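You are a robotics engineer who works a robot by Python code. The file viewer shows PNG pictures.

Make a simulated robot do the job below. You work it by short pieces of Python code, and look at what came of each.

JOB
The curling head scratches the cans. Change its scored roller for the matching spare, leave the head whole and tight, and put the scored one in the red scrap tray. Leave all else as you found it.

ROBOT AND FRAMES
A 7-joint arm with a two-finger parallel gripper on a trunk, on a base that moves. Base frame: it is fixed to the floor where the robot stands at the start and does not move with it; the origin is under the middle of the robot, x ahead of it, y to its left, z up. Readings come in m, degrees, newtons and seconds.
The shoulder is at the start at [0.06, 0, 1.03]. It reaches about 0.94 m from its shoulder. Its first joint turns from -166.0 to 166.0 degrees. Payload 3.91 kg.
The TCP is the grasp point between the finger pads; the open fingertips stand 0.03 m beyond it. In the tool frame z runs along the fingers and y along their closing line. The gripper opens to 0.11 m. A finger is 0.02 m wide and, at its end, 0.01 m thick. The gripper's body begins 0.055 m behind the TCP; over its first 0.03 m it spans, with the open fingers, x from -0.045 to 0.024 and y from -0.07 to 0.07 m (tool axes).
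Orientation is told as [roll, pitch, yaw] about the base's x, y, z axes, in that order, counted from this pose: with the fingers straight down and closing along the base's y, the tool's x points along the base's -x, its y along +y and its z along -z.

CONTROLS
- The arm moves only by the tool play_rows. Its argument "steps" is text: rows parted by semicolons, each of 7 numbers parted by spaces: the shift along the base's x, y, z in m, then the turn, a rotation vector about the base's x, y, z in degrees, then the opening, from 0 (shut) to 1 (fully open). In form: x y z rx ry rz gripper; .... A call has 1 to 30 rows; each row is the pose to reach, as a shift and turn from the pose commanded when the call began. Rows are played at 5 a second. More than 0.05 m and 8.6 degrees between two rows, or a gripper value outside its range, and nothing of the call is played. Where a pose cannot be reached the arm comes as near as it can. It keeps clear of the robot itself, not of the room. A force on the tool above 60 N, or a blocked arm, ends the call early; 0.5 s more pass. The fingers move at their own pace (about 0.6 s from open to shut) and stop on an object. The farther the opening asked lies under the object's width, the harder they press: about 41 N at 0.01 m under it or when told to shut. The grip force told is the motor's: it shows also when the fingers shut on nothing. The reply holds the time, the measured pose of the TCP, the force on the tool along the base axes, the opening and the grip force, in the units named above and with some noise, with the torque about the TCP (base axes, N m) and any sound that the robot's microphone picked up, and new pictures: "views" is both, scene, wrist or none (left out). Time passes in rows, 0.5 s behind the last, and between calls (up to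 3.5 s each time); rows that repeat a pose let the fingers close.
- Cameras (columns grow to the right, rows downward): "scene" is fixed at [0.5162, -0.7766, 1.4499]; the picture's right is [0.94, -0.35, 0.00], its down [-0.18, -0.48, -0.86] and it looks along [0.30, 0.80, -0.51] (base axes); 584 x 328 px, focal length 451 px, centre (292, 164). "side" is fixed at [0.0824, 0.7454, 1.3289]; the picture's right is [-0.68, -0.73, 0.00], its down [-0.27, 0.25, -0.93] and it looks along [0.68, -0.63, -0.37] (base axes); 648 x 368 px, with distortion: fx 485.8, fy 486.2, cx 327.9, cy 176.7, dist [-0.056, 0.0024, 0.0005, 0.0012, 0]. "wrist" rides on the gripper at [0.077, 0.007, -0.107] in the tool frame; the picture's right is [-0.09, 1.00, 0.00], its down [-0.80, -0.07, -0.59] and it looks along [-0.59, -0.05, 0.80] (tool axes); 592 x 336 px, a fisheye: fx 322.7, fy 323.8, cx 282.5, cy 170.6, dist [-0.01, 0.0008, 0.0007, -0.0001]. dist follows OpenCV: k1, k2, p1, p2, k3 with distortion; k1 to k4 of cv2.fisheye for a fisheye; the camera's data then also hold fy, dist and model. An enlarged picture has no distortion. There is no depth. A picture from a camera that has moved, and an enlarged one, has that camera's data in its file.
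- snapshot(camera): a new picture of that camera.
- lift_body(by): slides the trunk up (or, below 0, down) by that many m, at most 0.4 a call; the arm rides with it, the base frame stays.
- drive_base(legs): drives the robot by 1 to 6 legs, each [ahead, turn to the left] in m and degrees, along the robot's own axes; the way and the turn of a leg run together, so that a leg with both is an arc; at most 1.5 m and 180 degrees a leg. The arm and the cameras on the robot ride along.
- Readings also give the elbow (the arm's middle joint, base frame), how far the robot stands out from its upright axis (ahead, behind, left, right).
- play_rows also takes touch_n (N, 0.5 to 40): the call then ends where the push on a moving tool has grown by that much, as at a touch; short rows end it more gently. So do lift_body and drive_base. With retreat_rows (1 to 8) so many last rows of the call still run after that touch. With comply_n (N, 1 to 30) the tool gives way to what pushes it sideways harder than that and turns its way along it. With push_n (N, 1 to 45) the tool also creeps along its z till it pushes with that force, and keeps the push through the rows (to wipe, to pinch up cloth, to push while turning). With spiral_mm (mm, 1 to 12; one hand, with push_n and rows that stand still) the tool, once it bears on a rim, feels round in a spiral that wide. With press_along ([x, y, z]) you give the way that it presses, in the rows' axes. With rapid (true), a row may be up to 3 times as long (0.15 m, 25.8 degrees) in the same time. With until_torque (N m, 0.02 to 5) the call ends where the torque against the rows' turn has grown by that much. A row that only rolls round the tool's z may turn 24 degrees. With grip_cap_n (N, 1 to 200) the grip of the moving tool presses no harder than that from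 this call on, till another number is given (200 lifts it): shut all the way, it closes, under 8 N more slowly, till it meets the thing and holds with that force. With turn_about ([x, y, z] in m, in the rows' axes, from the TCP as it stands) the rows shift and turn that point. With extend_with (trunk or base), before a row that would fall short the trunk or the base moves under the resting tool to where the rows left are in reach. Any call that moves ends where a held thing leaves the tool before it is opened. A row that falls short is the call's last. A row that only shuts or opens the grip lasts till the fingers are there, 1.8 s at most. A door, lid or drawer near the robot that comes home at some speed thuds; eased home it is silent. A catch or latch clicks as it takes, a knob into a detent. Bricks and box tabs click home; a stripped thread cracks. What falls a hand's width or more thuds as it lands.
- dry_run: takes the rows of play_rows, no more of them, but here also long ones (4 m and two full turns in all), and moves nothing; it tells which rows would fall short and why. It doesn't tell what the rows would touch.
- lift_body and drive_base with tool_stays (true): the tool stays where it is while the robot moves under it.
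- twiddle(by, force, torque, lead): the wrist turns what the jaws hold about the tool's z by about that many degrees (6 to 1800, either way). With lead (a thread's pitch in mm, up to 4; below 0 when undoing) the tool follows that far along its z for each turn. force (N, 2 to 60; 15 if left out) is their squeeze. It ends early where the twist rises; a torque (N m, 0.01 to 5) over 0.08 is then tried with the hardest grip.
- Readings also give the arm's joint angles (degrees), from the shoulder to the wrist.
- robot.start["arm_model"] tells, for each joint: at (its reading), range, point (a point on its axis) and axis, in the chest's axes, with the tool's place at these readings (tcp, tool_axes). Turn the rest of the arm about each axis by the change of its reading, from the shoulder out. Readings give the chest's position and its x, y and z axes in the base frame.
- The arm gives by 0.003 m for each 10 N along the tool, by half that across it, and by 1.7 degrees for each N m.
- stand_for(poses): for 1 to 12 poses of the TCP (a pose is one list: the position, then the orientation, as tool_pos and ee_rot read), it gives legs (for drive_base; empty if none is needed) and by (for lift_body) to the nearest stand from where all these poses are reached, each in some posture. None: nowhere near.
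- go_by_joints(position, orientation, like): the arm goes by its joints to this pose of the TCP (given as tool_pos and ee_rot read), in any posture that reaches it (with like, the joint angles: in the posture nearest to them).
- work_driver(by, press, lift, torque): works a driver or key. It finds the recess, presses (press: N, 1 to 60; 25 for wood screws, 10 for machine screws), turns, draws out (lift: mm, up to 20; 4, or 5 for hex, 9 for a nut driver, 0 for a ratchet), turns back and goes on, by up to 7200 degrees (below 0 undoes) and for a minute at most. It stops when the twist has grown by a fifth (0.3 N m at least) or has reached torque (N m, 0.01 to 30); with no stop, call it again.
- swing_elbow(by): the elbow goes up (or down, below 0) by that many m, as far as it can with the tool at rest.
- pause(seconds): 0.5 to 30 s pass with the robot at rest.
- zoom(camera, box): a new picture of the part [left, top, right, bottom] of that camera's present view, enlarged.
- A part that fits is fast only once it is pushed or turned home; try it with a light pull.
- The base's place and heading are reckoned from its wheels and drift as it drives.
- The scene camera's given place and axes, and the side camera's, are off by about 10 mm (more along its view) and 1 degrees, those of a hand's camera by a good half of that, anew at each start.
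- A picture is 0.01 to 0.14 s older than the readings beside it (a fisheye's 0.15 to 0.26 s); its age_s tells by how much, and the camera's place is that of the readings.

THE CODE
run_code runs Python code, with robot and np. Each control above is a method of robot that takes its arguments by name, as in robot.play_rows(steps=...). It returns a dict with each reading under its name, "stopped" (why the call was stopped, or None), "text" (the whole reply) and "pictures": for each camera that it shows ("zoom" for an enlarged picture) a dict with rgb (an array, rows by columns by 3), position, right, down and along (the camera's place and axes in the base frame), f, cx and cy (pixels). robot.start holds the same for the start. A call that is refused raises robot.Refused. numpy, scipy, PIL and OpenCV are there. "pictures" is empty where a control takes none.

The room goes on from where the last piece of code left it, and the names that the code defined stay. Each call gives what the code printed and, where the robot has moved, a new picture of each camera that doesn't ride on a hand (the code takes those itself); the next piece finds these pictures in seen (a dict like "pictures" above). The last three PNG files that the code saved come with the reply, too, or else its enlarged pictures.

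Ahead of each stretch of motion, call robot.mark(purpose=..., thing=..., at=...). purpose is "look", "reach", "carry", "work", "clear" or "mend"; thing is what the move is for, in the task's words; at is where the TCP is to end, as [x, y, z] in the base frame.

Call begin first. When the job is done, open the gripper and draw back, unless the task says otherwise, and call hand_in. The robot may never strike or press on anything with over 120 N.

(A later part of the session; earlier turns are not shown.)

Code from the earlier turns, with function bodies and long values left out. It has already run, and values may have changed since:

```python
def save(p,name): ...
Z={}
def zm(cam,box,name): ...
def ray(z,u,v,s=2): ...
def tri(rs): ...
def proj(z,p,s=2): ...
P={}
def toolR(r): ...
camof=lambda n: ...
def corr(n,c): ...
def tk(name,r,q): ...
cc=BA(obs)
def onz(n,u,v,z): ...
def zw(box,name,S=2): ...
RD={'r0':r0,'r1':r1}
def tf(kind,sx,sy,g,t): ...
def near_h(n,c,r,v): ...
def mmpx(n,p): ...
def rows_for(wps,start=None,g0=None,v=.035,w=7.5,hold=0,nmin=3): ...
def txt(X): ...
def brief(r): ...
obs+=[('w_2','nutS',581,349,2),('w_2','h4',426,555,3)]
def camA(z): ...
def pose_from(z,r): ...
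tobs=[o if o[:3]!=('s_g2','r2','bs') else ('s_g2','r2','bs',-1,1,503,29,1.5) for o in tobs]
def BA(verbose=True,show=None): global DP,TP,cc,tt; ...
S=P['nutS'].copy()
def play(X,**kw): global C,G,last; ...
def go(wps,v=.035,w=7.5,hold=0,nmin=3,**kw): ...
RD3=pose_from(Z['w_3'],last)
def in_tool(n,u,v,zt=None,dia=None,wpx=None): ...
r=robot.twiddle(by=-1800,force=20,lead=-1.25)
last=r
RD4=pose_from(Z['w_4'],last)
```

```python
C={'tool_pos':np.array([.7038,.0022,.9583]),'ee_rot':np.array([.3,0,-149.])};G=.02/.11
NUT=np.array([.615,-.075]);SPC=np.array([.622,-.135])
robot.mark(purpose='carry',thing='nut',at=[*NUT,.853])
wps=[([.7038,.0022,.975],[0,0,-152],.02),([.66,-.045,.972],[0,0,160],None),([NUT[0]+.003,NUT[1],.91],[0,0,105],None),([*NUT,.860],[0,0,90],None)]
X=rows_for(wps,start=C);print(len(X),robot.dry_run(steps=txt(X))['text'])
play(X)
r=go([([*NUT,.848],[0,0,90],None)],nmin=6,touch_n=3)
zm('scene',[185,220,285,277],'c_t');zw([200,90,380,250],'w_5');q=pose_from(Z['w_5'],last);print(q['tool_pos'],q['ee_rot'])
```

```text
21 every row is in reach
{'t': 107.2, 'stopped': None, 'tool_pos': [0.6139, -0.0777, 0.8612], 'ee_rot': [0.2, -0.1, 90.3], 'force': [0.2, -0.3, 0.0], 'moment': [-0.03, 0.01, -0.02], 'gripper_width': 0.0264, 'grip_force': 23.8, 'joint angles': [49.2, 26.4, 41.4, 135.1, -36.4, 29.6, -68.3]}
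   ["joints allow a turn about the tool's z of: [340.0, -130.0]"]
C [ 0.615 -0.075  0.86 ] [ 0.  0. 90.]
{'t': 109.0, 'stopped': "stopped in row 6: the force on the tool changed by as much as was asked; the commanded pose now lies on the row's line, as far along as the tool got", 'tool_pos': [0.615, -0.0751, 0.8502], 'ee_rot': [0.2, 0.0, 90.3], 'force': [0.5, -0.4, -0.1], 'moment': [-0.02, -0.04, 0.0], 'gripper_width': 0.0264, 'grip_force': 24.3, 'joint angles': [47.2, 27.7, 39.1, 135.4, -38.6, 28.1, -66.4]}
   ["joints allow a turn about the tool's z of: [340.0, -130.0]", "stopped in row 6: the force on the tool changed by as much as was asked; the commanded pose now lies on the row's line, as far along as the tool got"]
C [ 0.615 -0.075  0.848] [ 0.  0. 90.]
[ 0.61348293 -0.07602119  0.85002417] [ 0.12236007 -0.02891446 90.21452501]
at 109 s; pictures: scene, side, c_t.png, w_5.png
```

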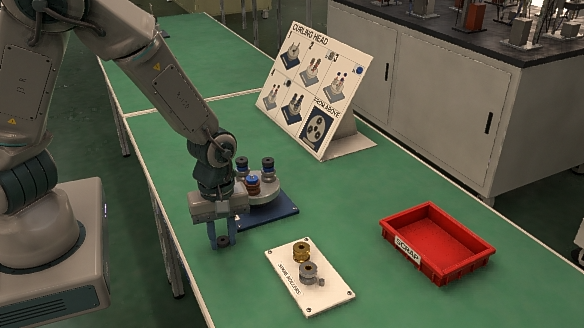

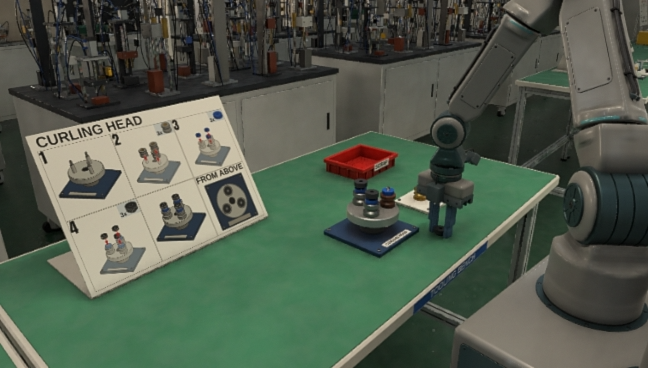

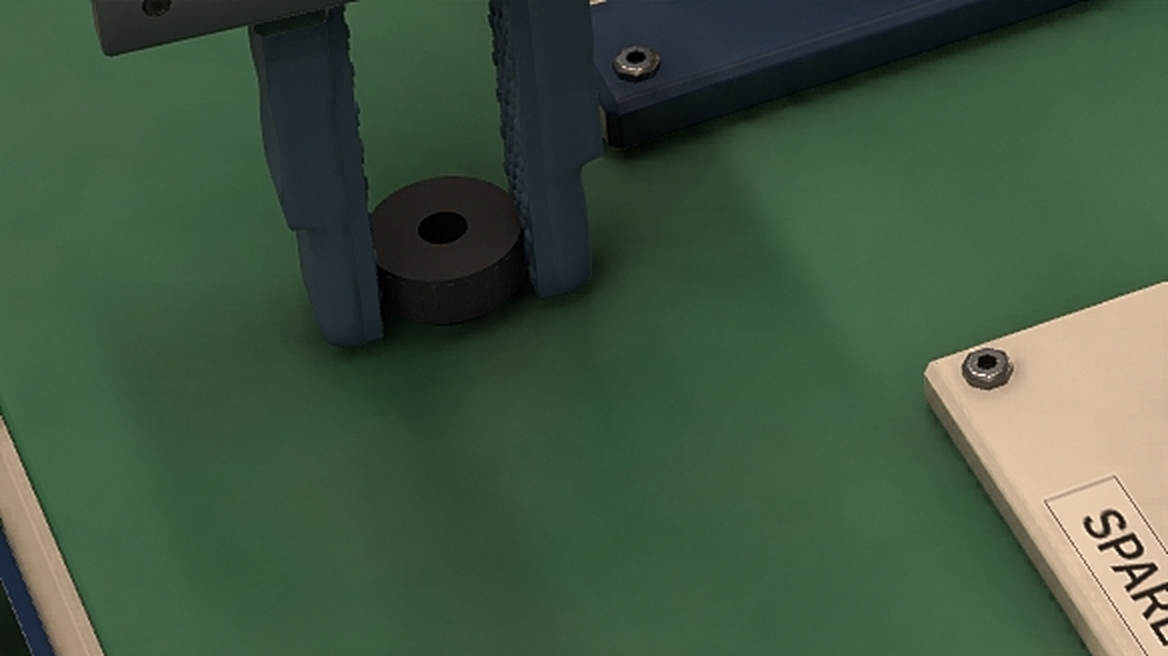

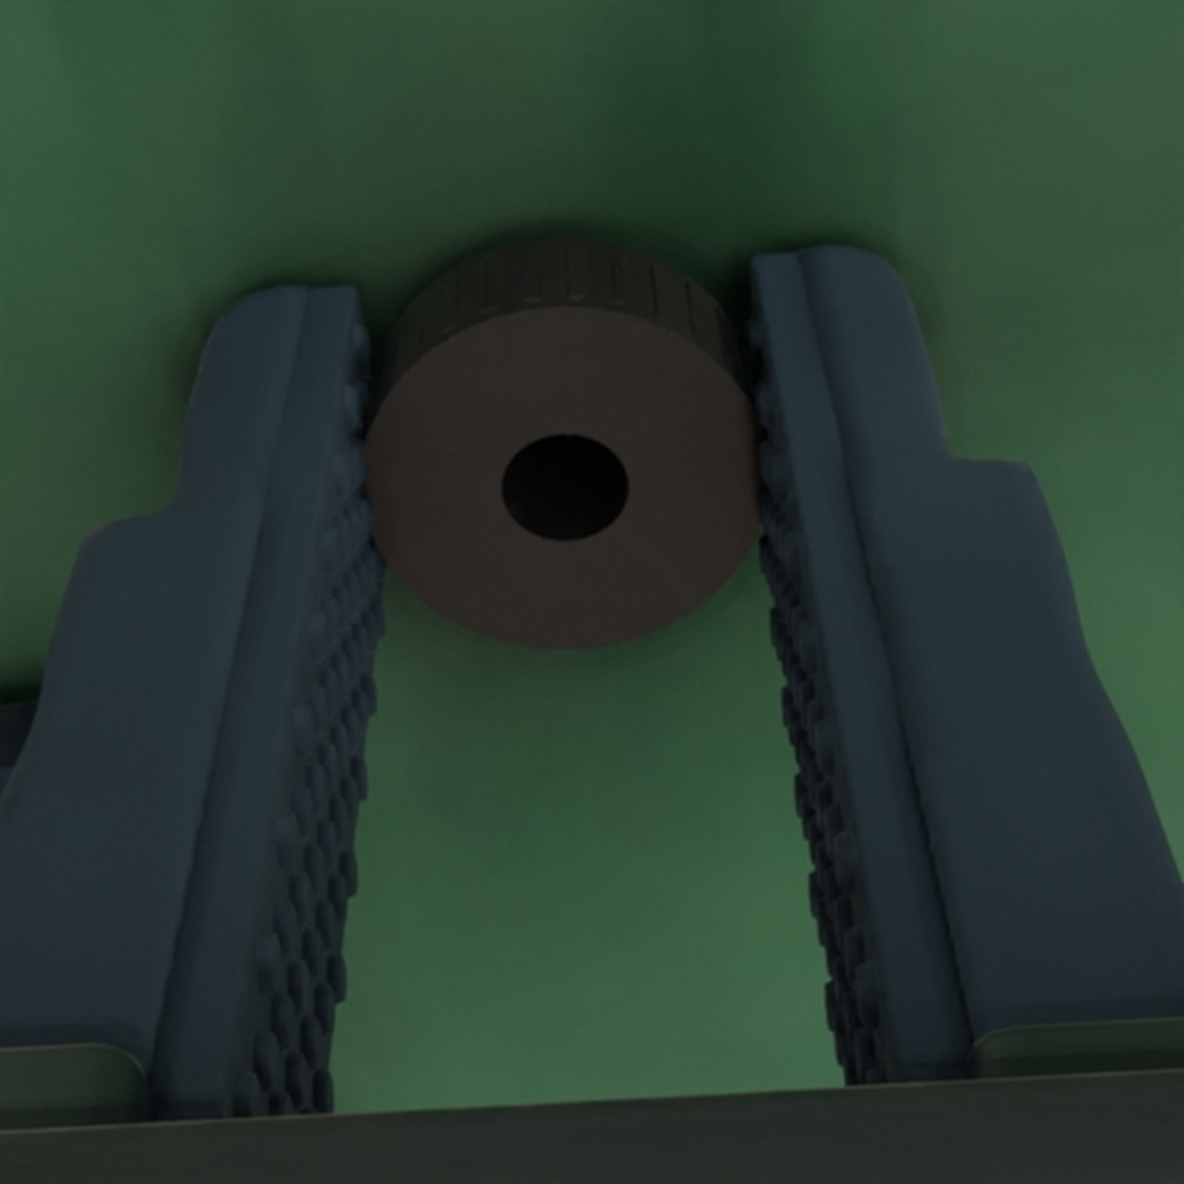

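```python
Z['c_5']=Z['c_t']
zm('side',[390,190,500,252],'s_5');zm('scene',[175,180,275,237],'c_5b');zm('side',[318,170,428,232],'s_t')
print(onz('c_5',442,227,.833),onz('c_5',442,227,.835),in_tool('w_5',565,487,zt=.017))
```

```text
[ 0.6149312  -0.07289931  0.833     ] [ 0.61457874 -0.07522944  0.835     ] [-0.00044924  0.00001015  0.017     ]
at 109 s; pictures: s_5.png, c_5b.png, s_t.png
```

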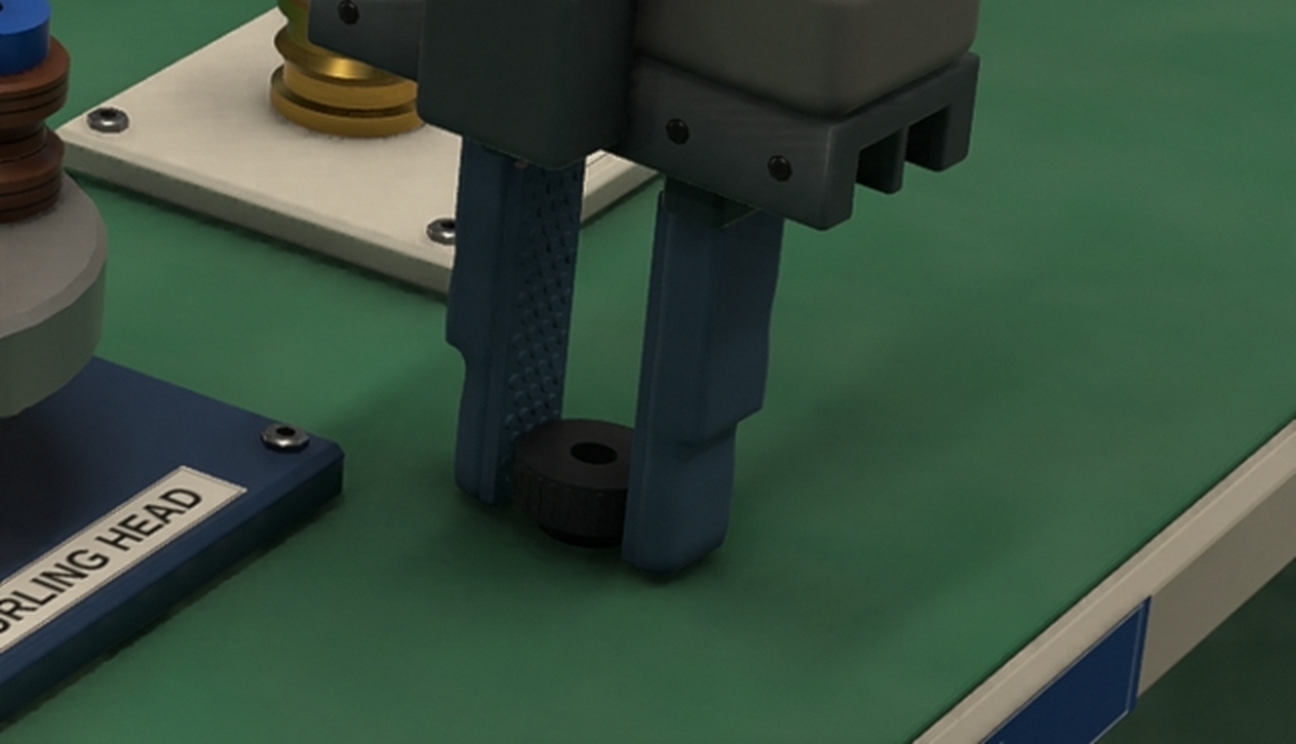

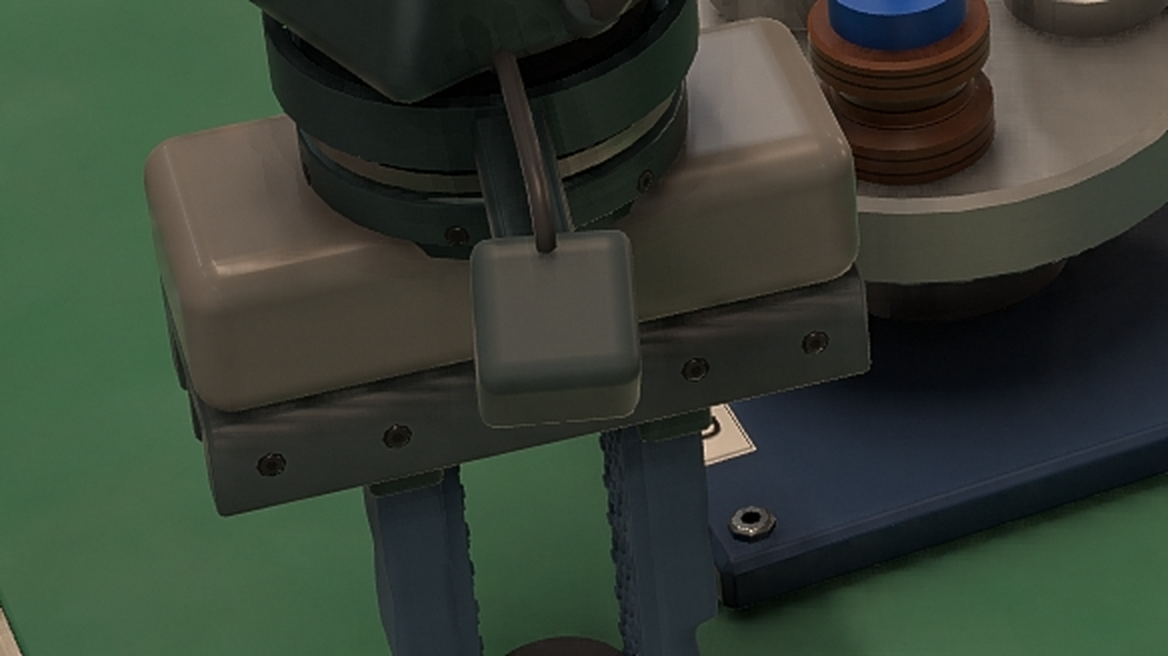

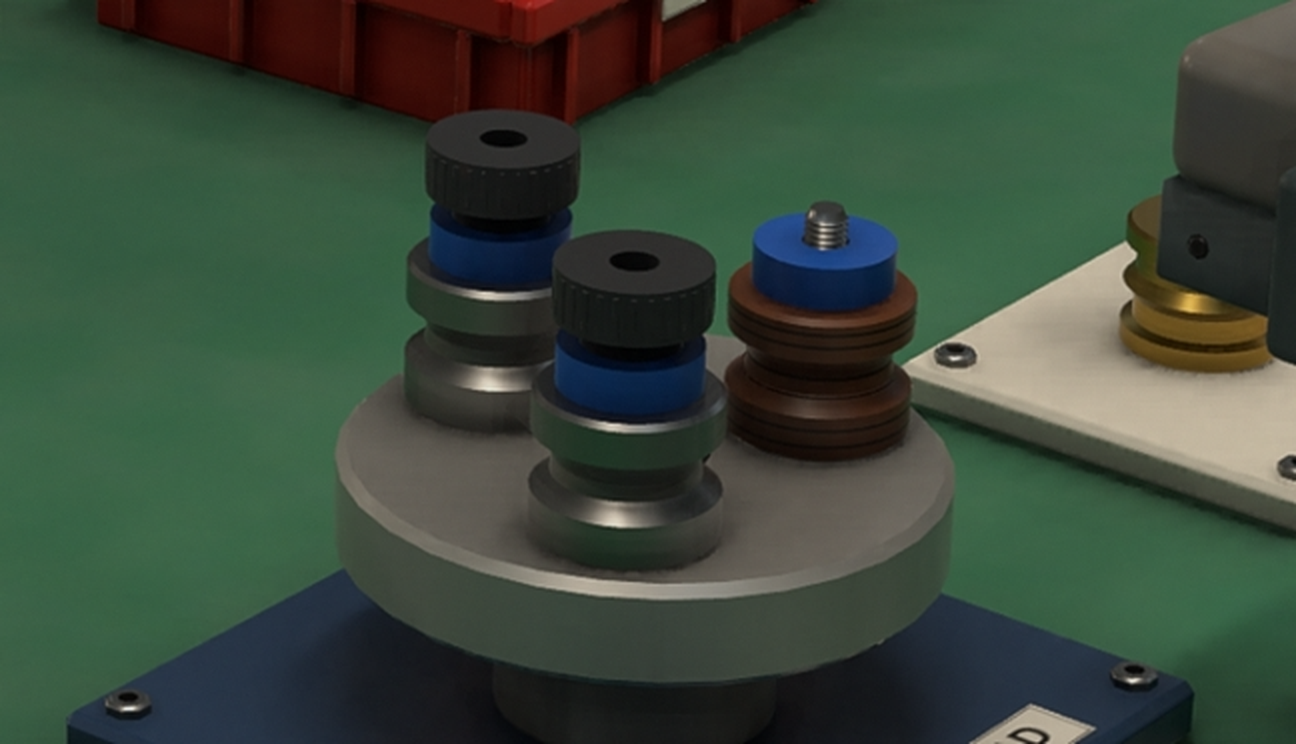

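```python
RD['r5']=q
obs+=[('c_5','nutT',442,227,1.5),('s_5','nutT',593,453,1.5),('w_5','nutT',565,487,2)]
# at yaw 90 the tool's +y is the base's -x
tobs+=[('c_5b','r5','b2',1,1,271,465,1.5),('c_5b','r5','b1',1,1,397,436,1.5),('c_5b','r5','b1',1,-1,695,369,1.5),('c_5b','r5','b2',1,-1,815,342,1.5),
('c_5','r5','tip',1,1,384,338,3),('c_5','r5','tip',1,-1,538,297,3),('w_5','r5','tip',1,-1,354,286,4),('w_5','r5','tip',1,1,752,255,4)]
P['nutT']=np.array([.615,-.075,.835])
BA(show=['nutS','steel','nutT','h2'])
S=P['nutS'].copy()
for nm,r_,v1,v2 in [('spacer top',.0128,381,210),('spacer bot',.0128,417,252),('roller bot',.017,561,402)]:
    print(nm,near_h('c_head',S,r_,v1),near_h('s_head',S,r_,v2))
print('stud top',near_h('s_t',S,0,209),'spare bot',near_h('c_spare',P['steel'],.017,394),near_h('s_spare',P['steel'],.017,403))
```

```text
h2 [ 0.6589 -0.0399  0.8326] [0.6 0.6 0.8]
nutS [0.7036 0.002  0.9321] [0.6 0.6 0.7]
nutT [ 0.6143 -0.0745  0.8331] [0.5 0.5 0.9]
steel [ 0.7394 -0.2327  0.8562] [0.7 0.9 0.8]
cams [[-0.0015  0.0005  0.0126 -0.0024 -0.0019 -0.0046]
 [-0.0052  0.0097 -0.0112 -0.0113 -0.004   0.0072]
 [-0.0018 -0.0032  0.0068  0.0019 -0.0007 -0.0021]] cost 22.527490220903218 
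tool [ 0.0095  0.0299  0.0055  0.0167 -0.0493  0.0234  0.0252  0.046  -0.0646  0.      0.001 ] 
poses [[ 0.0038  0.0021 -0.0002 -0.0002  0.0003  0.0008]
 [ 0.0001 -0.      0.0012 -0.0005  0.0004  0.0001]
 [-0.001  -0.001  -0.0009  0.0002  0.0003  0.0003]
 [ 0.0008  0.001   0.0001  0.0004 -0.0003 -0.0001]] {'r0': array([ 0.40712519, -0.07560611,  1.0299284 ]), 'r1': array([ 0.62068461, -0.07558138,  1.03014151]), 'r2': array([0.7018311 , 0.00066615, 0.97046032]), 'r5': array([ 0.61430761, -0.07503992,  0.85008007])}
res ('w_1h', 'r1', 'tip', -1, 1, 559, 661, 3) [-1.2  5.8]
spacer top 0.9163901351059669 0.9168548355405397
spacer bot 0.9087960066225936 0.9086516910530388
roller bot 0.8807620919288184 0.8809301487875667
stud top 0.9230948844062424 spare bot 0.8292224094034153 0.8283356530133305
at 109 s; pictures: none, as the robot has not moved
```

```python
C={'tool_pos':TP['r5'].copy(),'ee_rot':np.array([.15,0,90.2])}
robot.mark(purpose='clear',thing='nut',at=[.6143,-.075,.87])
play([[0,0,0,0,0,0,.037/.11]])
robot.mark(purpose='reach',thing='spacer',at=[S[0],S[1],.9398])
r6=go([([.6143,-.075,.885],[0,0,90],None),([.635,-.058,.955],[0,0,90],None),([S[0]-.012,S[1]-.01,.972],[0,0,90],None),([S[0],S[1],.960],[0,0,90],None),([S[0],S[1],.9398],[0,0,90],None)])
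zm('side',[335,160,445,222],'s_6');zm('scene',[203,143,303,200],'c_6');zw([200,90,380,250],'w_6');q=pose_from(Z['w_6'],last);print(q['tool_pos'],q['ee_rot'])
```

```text
{'t': 109.5, 'stopped': None, 'tool_pos': [0.615, -0.0751, 0.8501], 'ee_rot': [0.2, 0.0, 90.3], 'force': [0.0, -0.3, 0.6], 'moment': [0.0, 0.0, 0.01], 'gripper_width': 0.0366, 'grip_force': 0.0, 'joint angles': [47.1, 27.7, 39.1, 135.4, -38.6, 28.1, -66.4]}
   ['mean force: [-0.1, 0.09, 0.34]', "joints allow a turn about the tool's z of: [340.0, -130.0]"]
C [ 0.6143 -0.075   0.8501] [ 0.2  0.  90.2]
{'t': 111.7, 'stopped': None, 'tool_pos': [0.7016, 0.001, 0.9424], 'ee_rot': [0.1, 0.2, 89.7], 'force': [0.1, -0.5, 0.4], 'moment': [0.03, 0.0, 0.02], 'gripper_width': 0.0366, 'grip_force': 0.1, 'joint angles': [40.4, 26.1, 49.2, 118.1, -27.1, 47.6, -64.9]}
   ["joints allow a turn about the tool's z of: [320.0, -140.0]"]
C [0.7036 0.002  0.9398] [ 0.  0. 90.]
[0.70127278 0.00112959 0.94094113] [ 0.17390097  0.02837622 89.85286919]
at 112 s; pictures: scene, side, s_6.png, c_6.png, w_6.png
```

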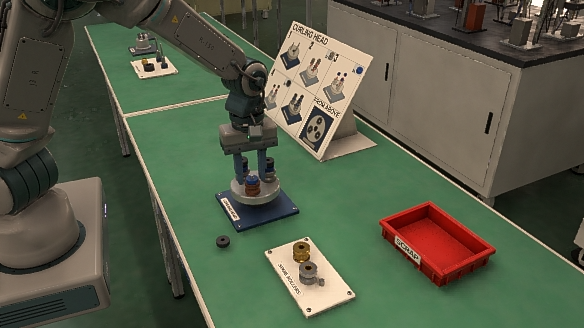

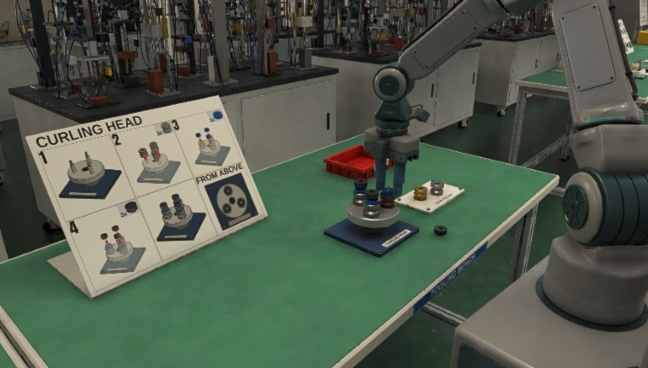

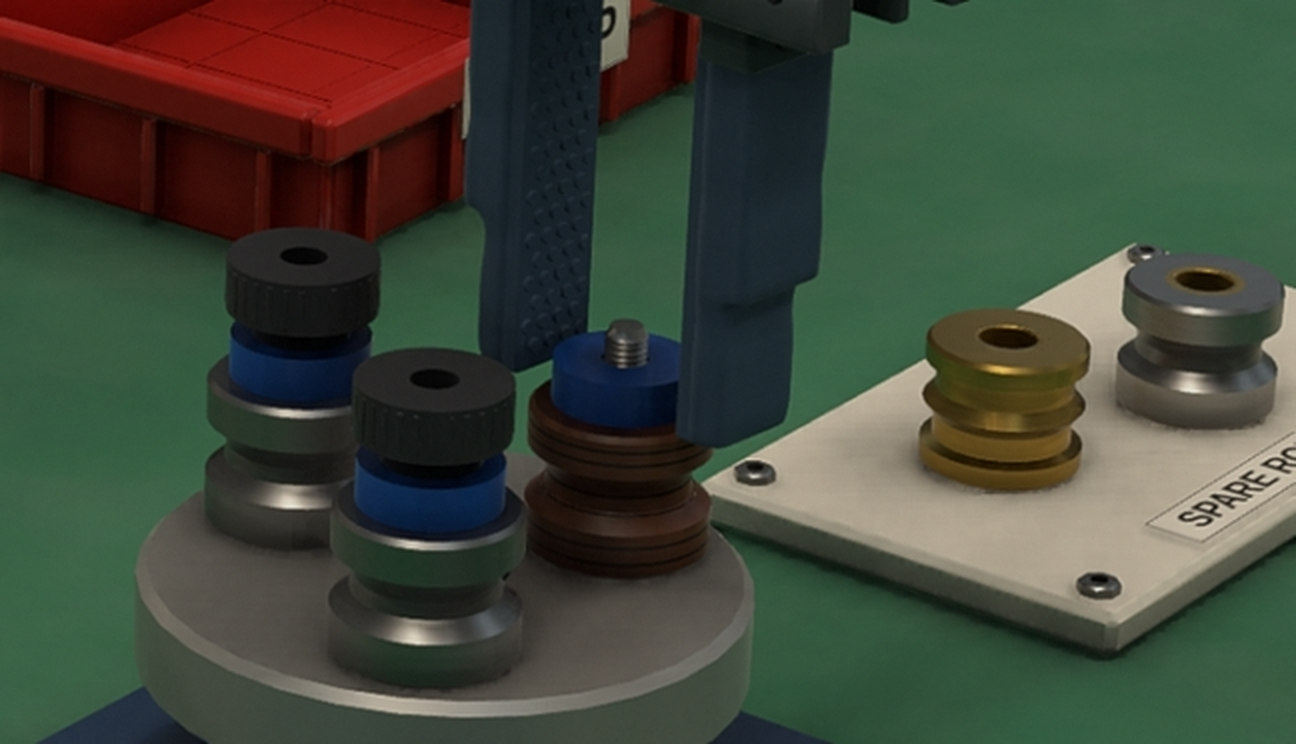

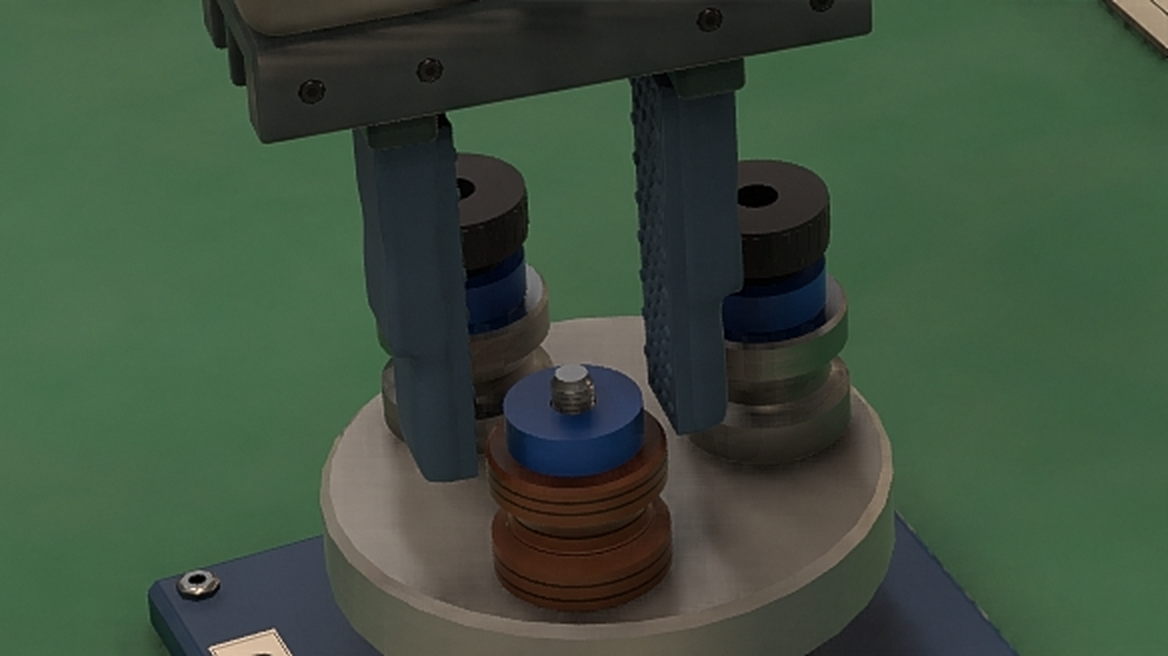

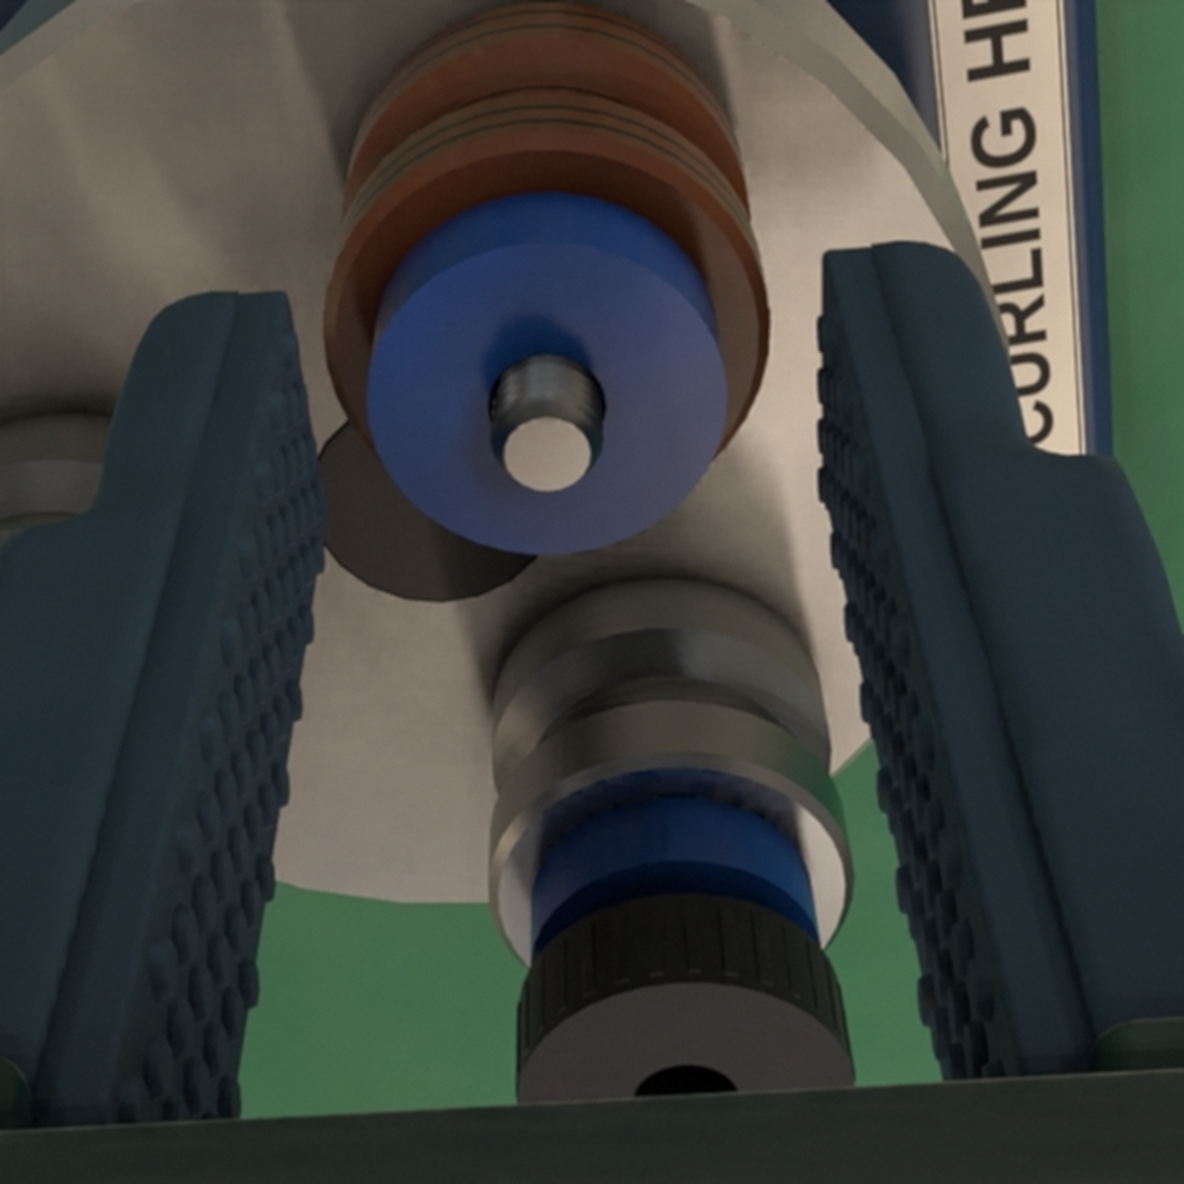

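```python
RD['r6']=q
obs+=[('c_6','stud',571,373,1.5),('s_6','stud',627,326,2),('w_6','stud',547,454,2),('c_6','spc',573,402,2),('w_6','spc',547,407,3)]
tobs+=[('c_6','r6','b2',1,1,312,91,1.5),('c_6','r6','b1',1,1,429,70,1.5),('c_6','r6','b1',1,-1,709,19,1.5),
('c_6','r6','tip',1,1,477,477,3),('c_6','r6','tip',1,-1,677,435,3),('w_6','r6','tip',1,-1,285,291,4),('w_6','r6','tip',1,1,824,251,4),('s_6','r6','tip',-1,-1,520,372,3)]
P['stud']=S-[0,0,.009];P['spc']=S-[0,0,.015]
BA(show=['nutS','steel','nutT','stud','spc'])
print(P['stud']-TP['r6'],P['spc']-TP['r6'],TP['r6']-C['tool_pos'])
```

```text
nutS [0.7034 0.0015 0.932 ] [0.5 0.5 0.7]
nutT [ 0.6142 -0.0749  0.8332] [0.5 0.5 0.8]
spc [ 0.7027 -0.0001  0.9179] [0.5 0.8 1. ]
steel [ 0.7391 -0.233   0.8562] [0.7 0.8 0.8]
stud [0.7029 0.0007 0.9231] [0.5 0.5 0.7]
cams [[-0.0014  0.0002  0.0148 -0.0028 -0.0012 -0.0052]
 [-0.0051  0.0099 -0.0102 -0.0116 -0.0043  0.0081]
 [-0.0017 -0.0031  0.0071  0.0026 -0.0011 -0.0019]] cost 35.91523808129847 
tool [ 0.0094  0.0299  0.0055  0.0168 -0.0492  0.0232  0.0252  0.046  -0.0644  0.      0.0009] 
poses [[ 0.0041  0.0018 -0.0001 -0.0002  0.0004  0.0006]
 [ 0.     -0.0003  0.0011 -0.0006  0.0007  0.0003]
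 [-0.0012 -0.0015 -0.001   0.0001  0.0004  0.0003]
 [ 0.0007  0.0007  0.0001  0.0003  0.0001 -0.0001]
 [ 0.0004  0.0011  0.      0.0002 -0.0013 -0.0003]] {'r0': array([ 0.40748485, -0.07585335,  1.0300329 ]), 'r1': array([ 0.62063789, -0.07590079,  1.03005263]), 'r2': array([0.70160979, 0.00018931, 0.97039055]), 'r5': array([ 0.61418895, -0.07534132,  0.85010664]), 'r6': array([0.7016388 , 0.00224177, 0.94097064])}
res ('c_6', 'stud', 571, 373, 1.5) [-1.3  2.8]
res ('s_6', 'stud', 627, 326, 2) [ 4.7 -0.2]
res ('w_1h', 'r1', 'tip', -1, 1, 559, 661, 3) [-0.1  4.7]
res ('s_6', 'r6', 'tip', -1, -1, 520, 372, 3) [-6.2  1.9]
[ 0.00125669 -0.00152439 -0.01788549] [ 0.00109331 -0.00235006 -0.02311594] [-0.00192167  0.00022245  0.00117064]
at 112 s; pictures: none, as the robot has not moved
```

```python
zm('side',[335,160,445,222],'s_6');zm('scene',[203,143,303,200],'c_6');zw([200,90,380,250],'w_6');q=pose_from(Z['w_6'],last);print(q['tool_pos'],q['ee_rot'],Z['w_6']['age_s'])
```

```text
[0.70127278 0.00112959 0.94094113] [ 0.17390097  0.02837622 89.85286919] 0.205
at 112 s; pictures: s_6.png, c_6.png, w_6.png
```

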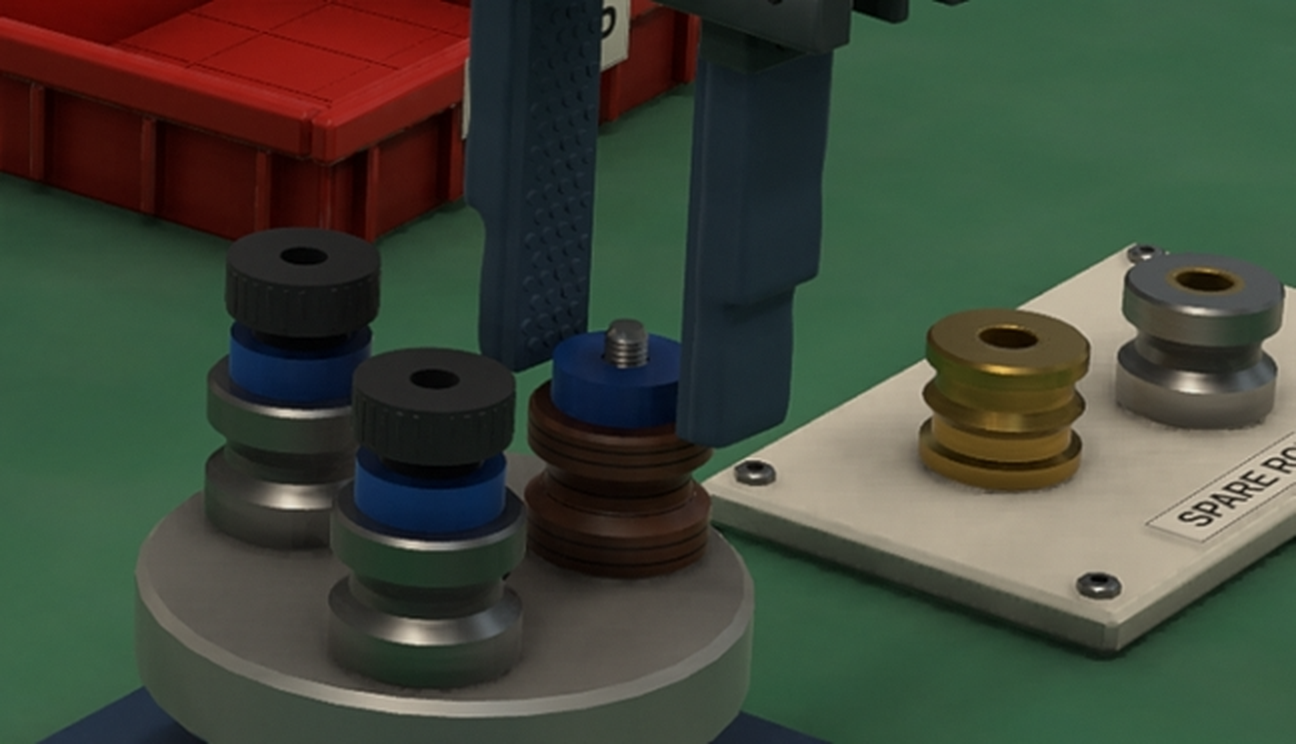

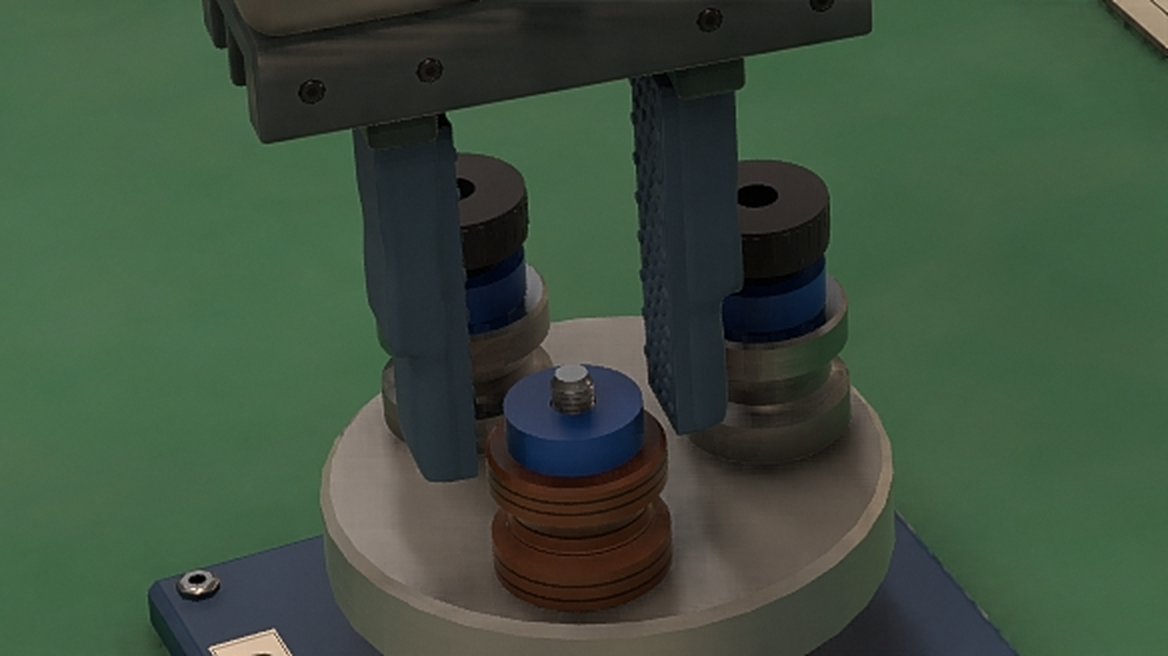

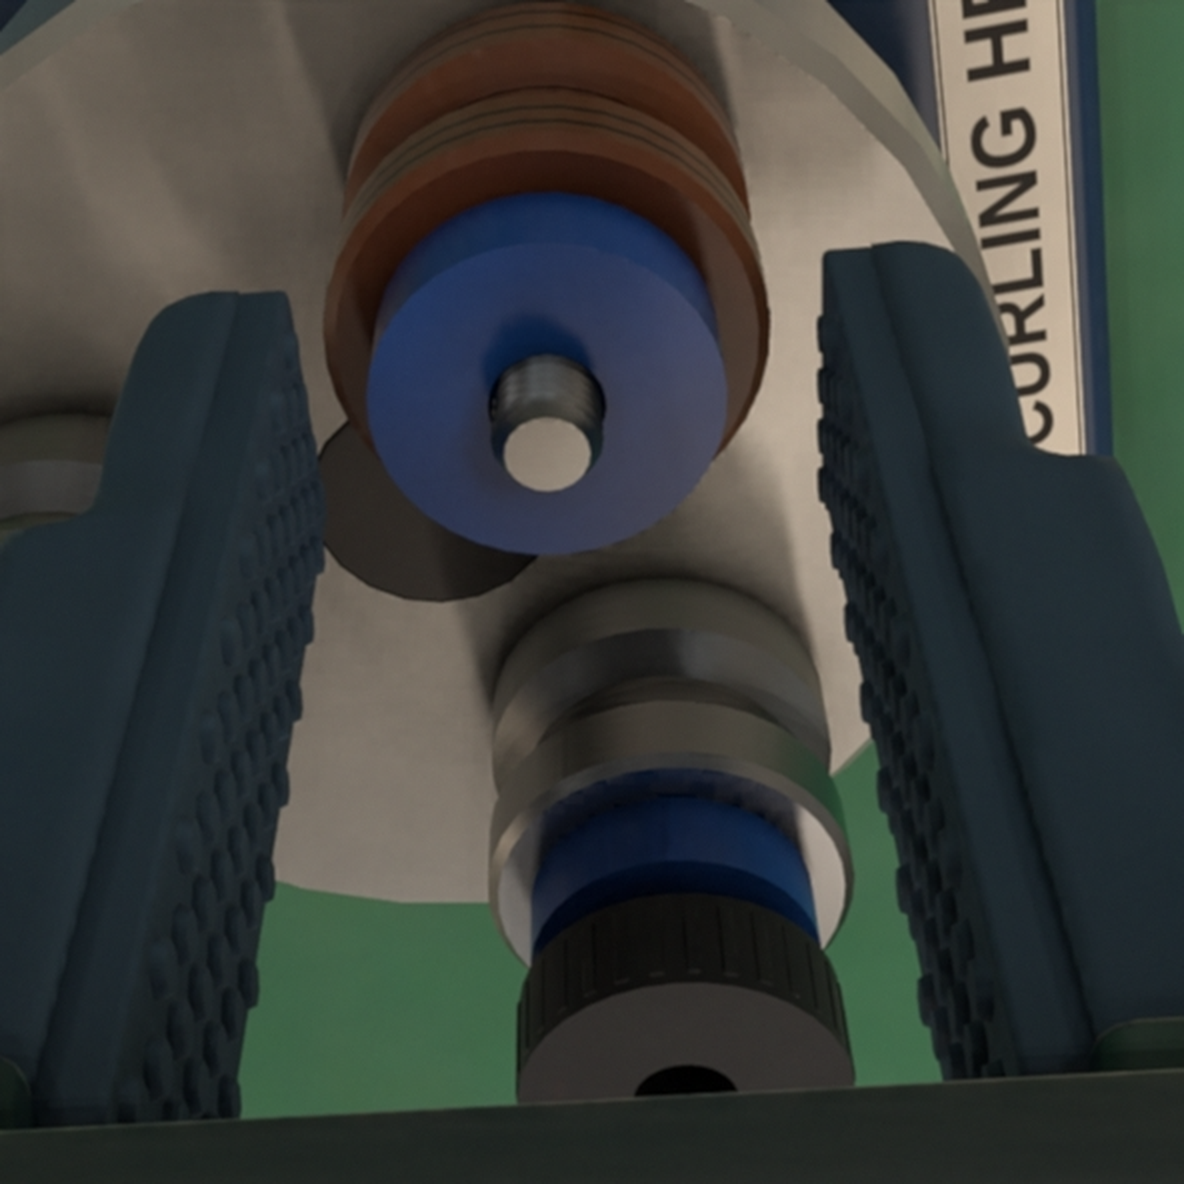

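```python
last=robot.pause(seconds=.5);brief(last)
zm('side',[335,160,445,222],'s_6');zm('scene',[203,143,303,200],'c_6');zw([200,90,380,250],'w_6');q=pose_from(Z['w_6'],last);print(q['tool_pos'],q['ee_rot'],Z['w_6']['age_s'])
```

```text
{'t': 112.2, 'stopped': None, 'tool_pos': [0.7017, 0.0011, 0.9427], 'ee_rot': [0.0, 0.1, 89.7], 'force': [0.3, 0.3, 0.8], 'moment': [0.03, 0.03, -0.03], 'gripper_width': 0.0366, 'grip_force': 0.0, 'joint angles': [40.5, 26.1, 49.3, 118.1, -27.0, 47.5, -65.0]}
   ['mean force: [0.05, 0.18, 0.24]']
[0.70138013 0.00127813 0.94118296] [ 0.10740222  0.00305216 89.86550453] 0.184
at 112 s; pictures: scene, side, s_6.png, c_6.png, w_6.png
```

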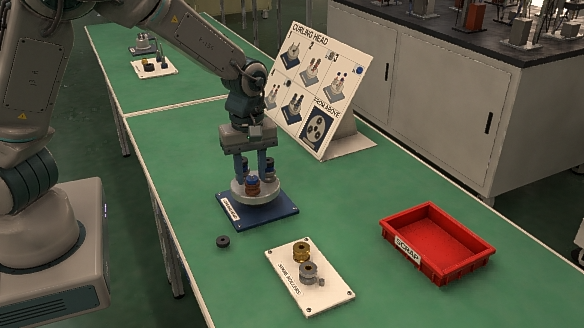

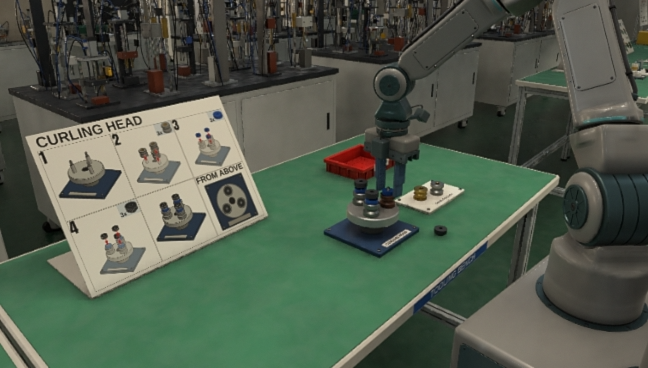

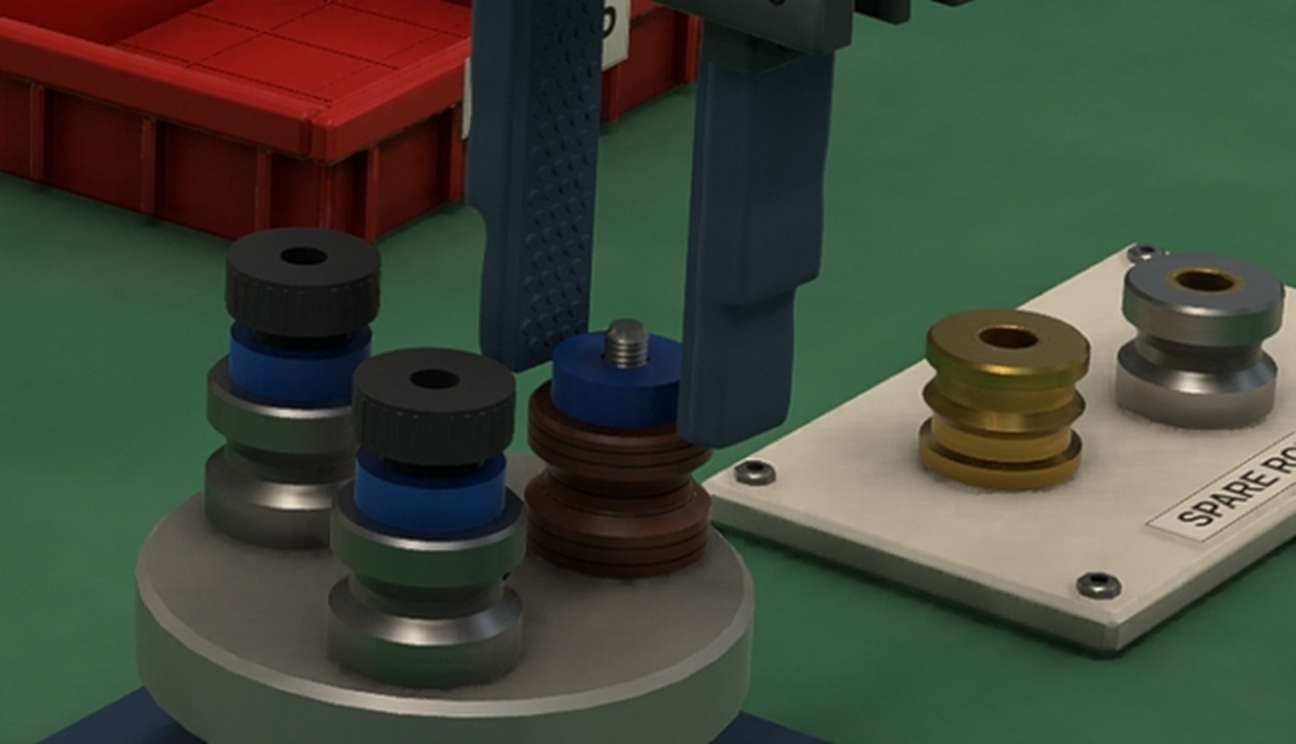

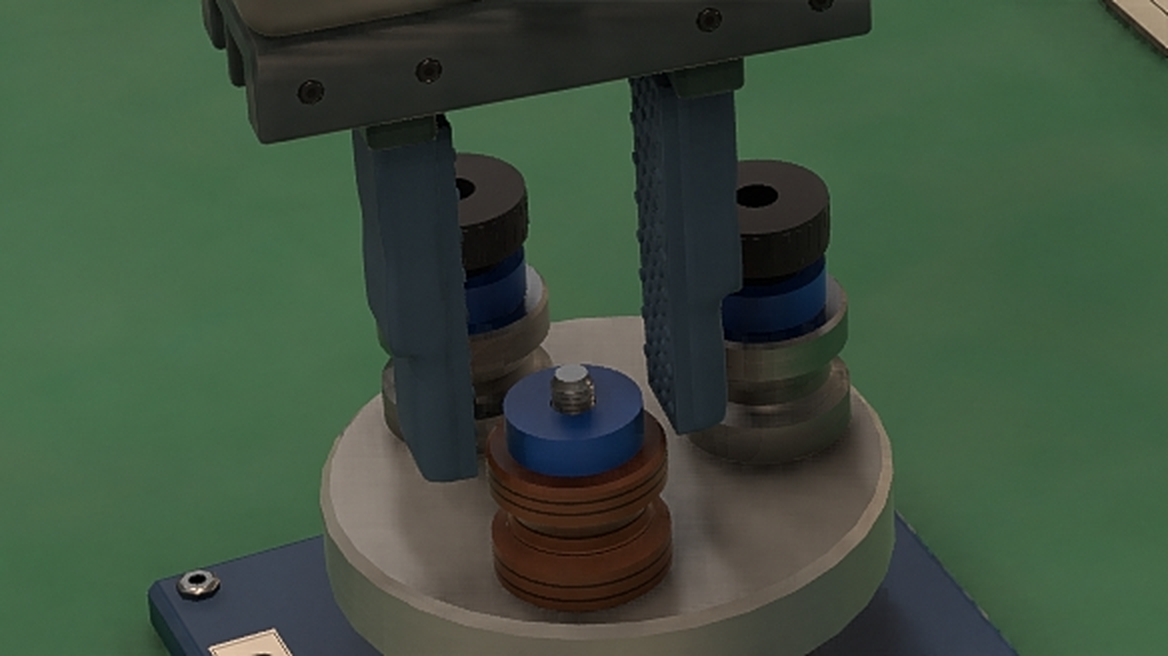

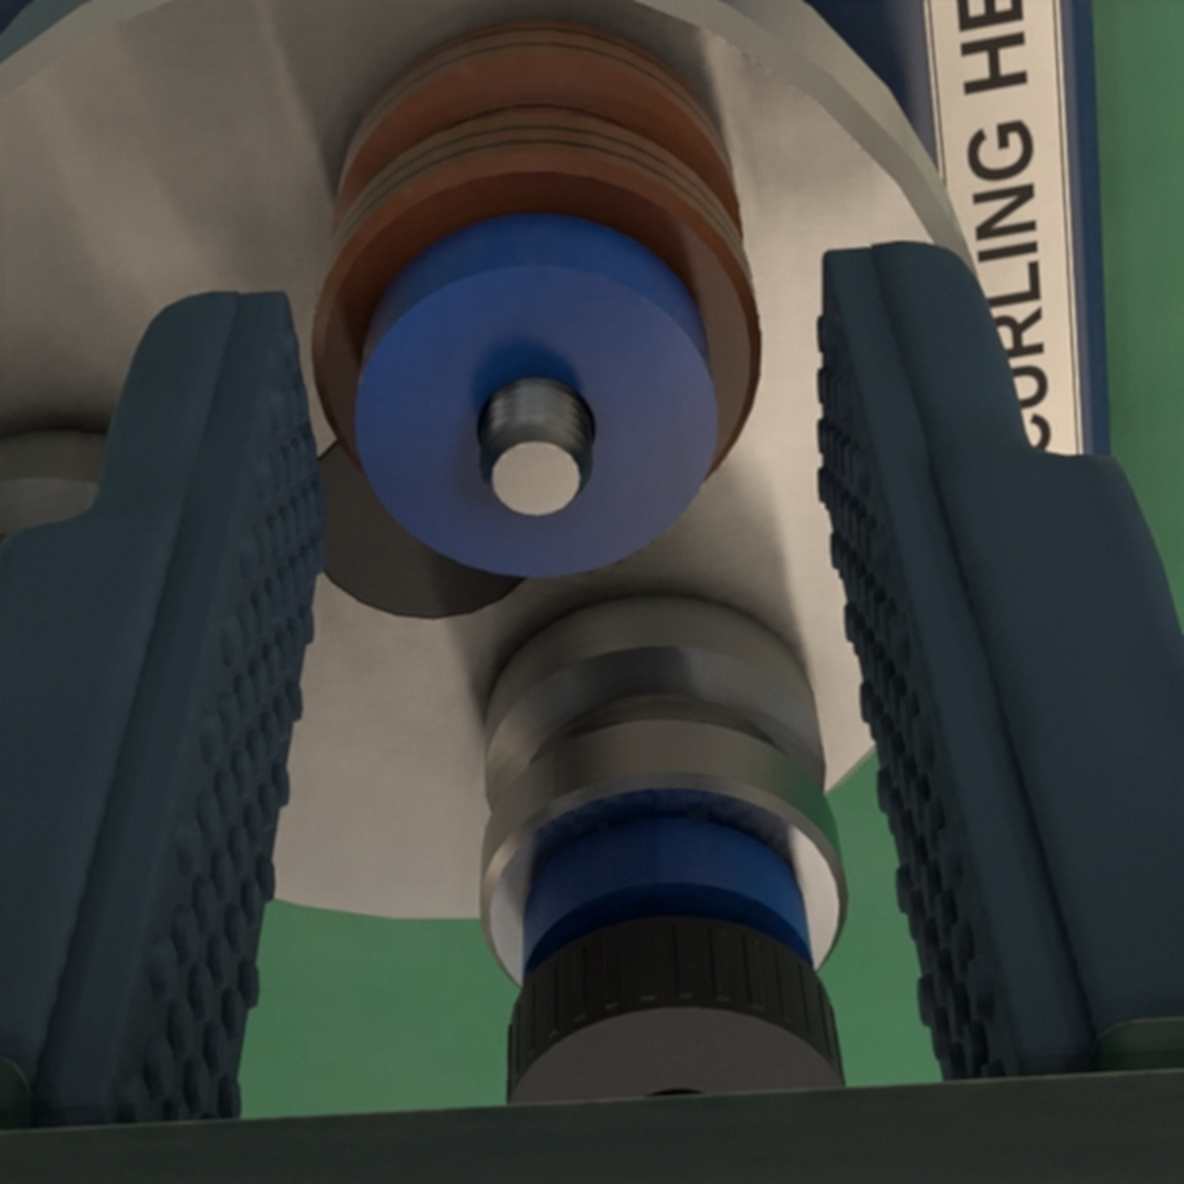

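```python
RD['r6']=q
obs=[o for o in obs if o[0] not in('w_6','w_2')]+[('w_6','stud',536,478,2),('w_6','spc',537,430,3)]
tobs=[(o[:5]+(o[5]-1,)+o[6:]) if o[0]=='c_6' else ((o[:5]+(522,372,4)) if o[0]=='s_6' else o) for o in tobs]
BA(show=['nutS','steel','nutT','stud','spc'])
print(P['stud']-TP['r6'],P['spc']-TP['r6'],TP['r6']-C['tool_pos'])
```

```text
nutS [0.7036 0.0019 0.932 ] [0.5 0.5 0.7]
nutT [ 0.6144 -0.0746  0.8331] [0.5 0.5 0.8]
spc [0.7033 0.0019 0.9168] [0.5 0.8 1.1]
steel [ 0.7393 -0.2328  0.8562] [0.7 0.8 0.8]
stud [0.7034 0.0019 0.9232] [0.5 0.5 0.7]
cams [[-0.0018  0.0002  0.0136 -0.0028 -0.0014 -0.005 ]
 [-0.0049  0.01   -0.0105 -0.0111 -0.0044  0.0078]
 [-0.0018 -0.0032  0.0068  0.0022 -0.0008 -0.002 ]] cost 23.912923874186063 
tool [ 0.0095  0.0299  0.0055  0.0169 -0.0493  0.0233  0.0252  0.046  -0.0645 -0.      0.001 ] 
poses [[ 0.0041  0.002  -0.0002 -0.0002  0.0003  0.0008]
 [ 0.0002 -0.0001  0.0011 -0.0005  0.0006  0.0001]
 [-0.0011 -0.0011 -0.001   0.0002  0.0001  0.0004]
 [ 0.0008  0.001  -0.      0.0006 -0.0001 -0.0001]
 [-0.0001  0.0003  0.0002 -0.0004 -0.0004 -0.0002]] {'r0': array([ 0.40743506, -0.0757057 ,  1.02995583]), 'r1': array([ 0.62077259, -0.07566997,  1.03004556]), 'r2': array([0.70178436, 0.00051502, 0.97037351]), 'r5': array([ 0.6143275 , -0.07506141,  0.85000777]), 'r6': array([0.70129859, 0.00154509, 0.94141214])}
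res ('w_1h', 'r1', 'tip', -1, 1, 559, 661, 3) [-1.   5.7]
[ 0.00206294  0.00035241 -0.01823756] [ 0.00202437  0.00034198 -0.02461832] [-0.00226187 -0.00047423  0.00161214]
at 112 s; pictures: none, as the robot has not moved
```

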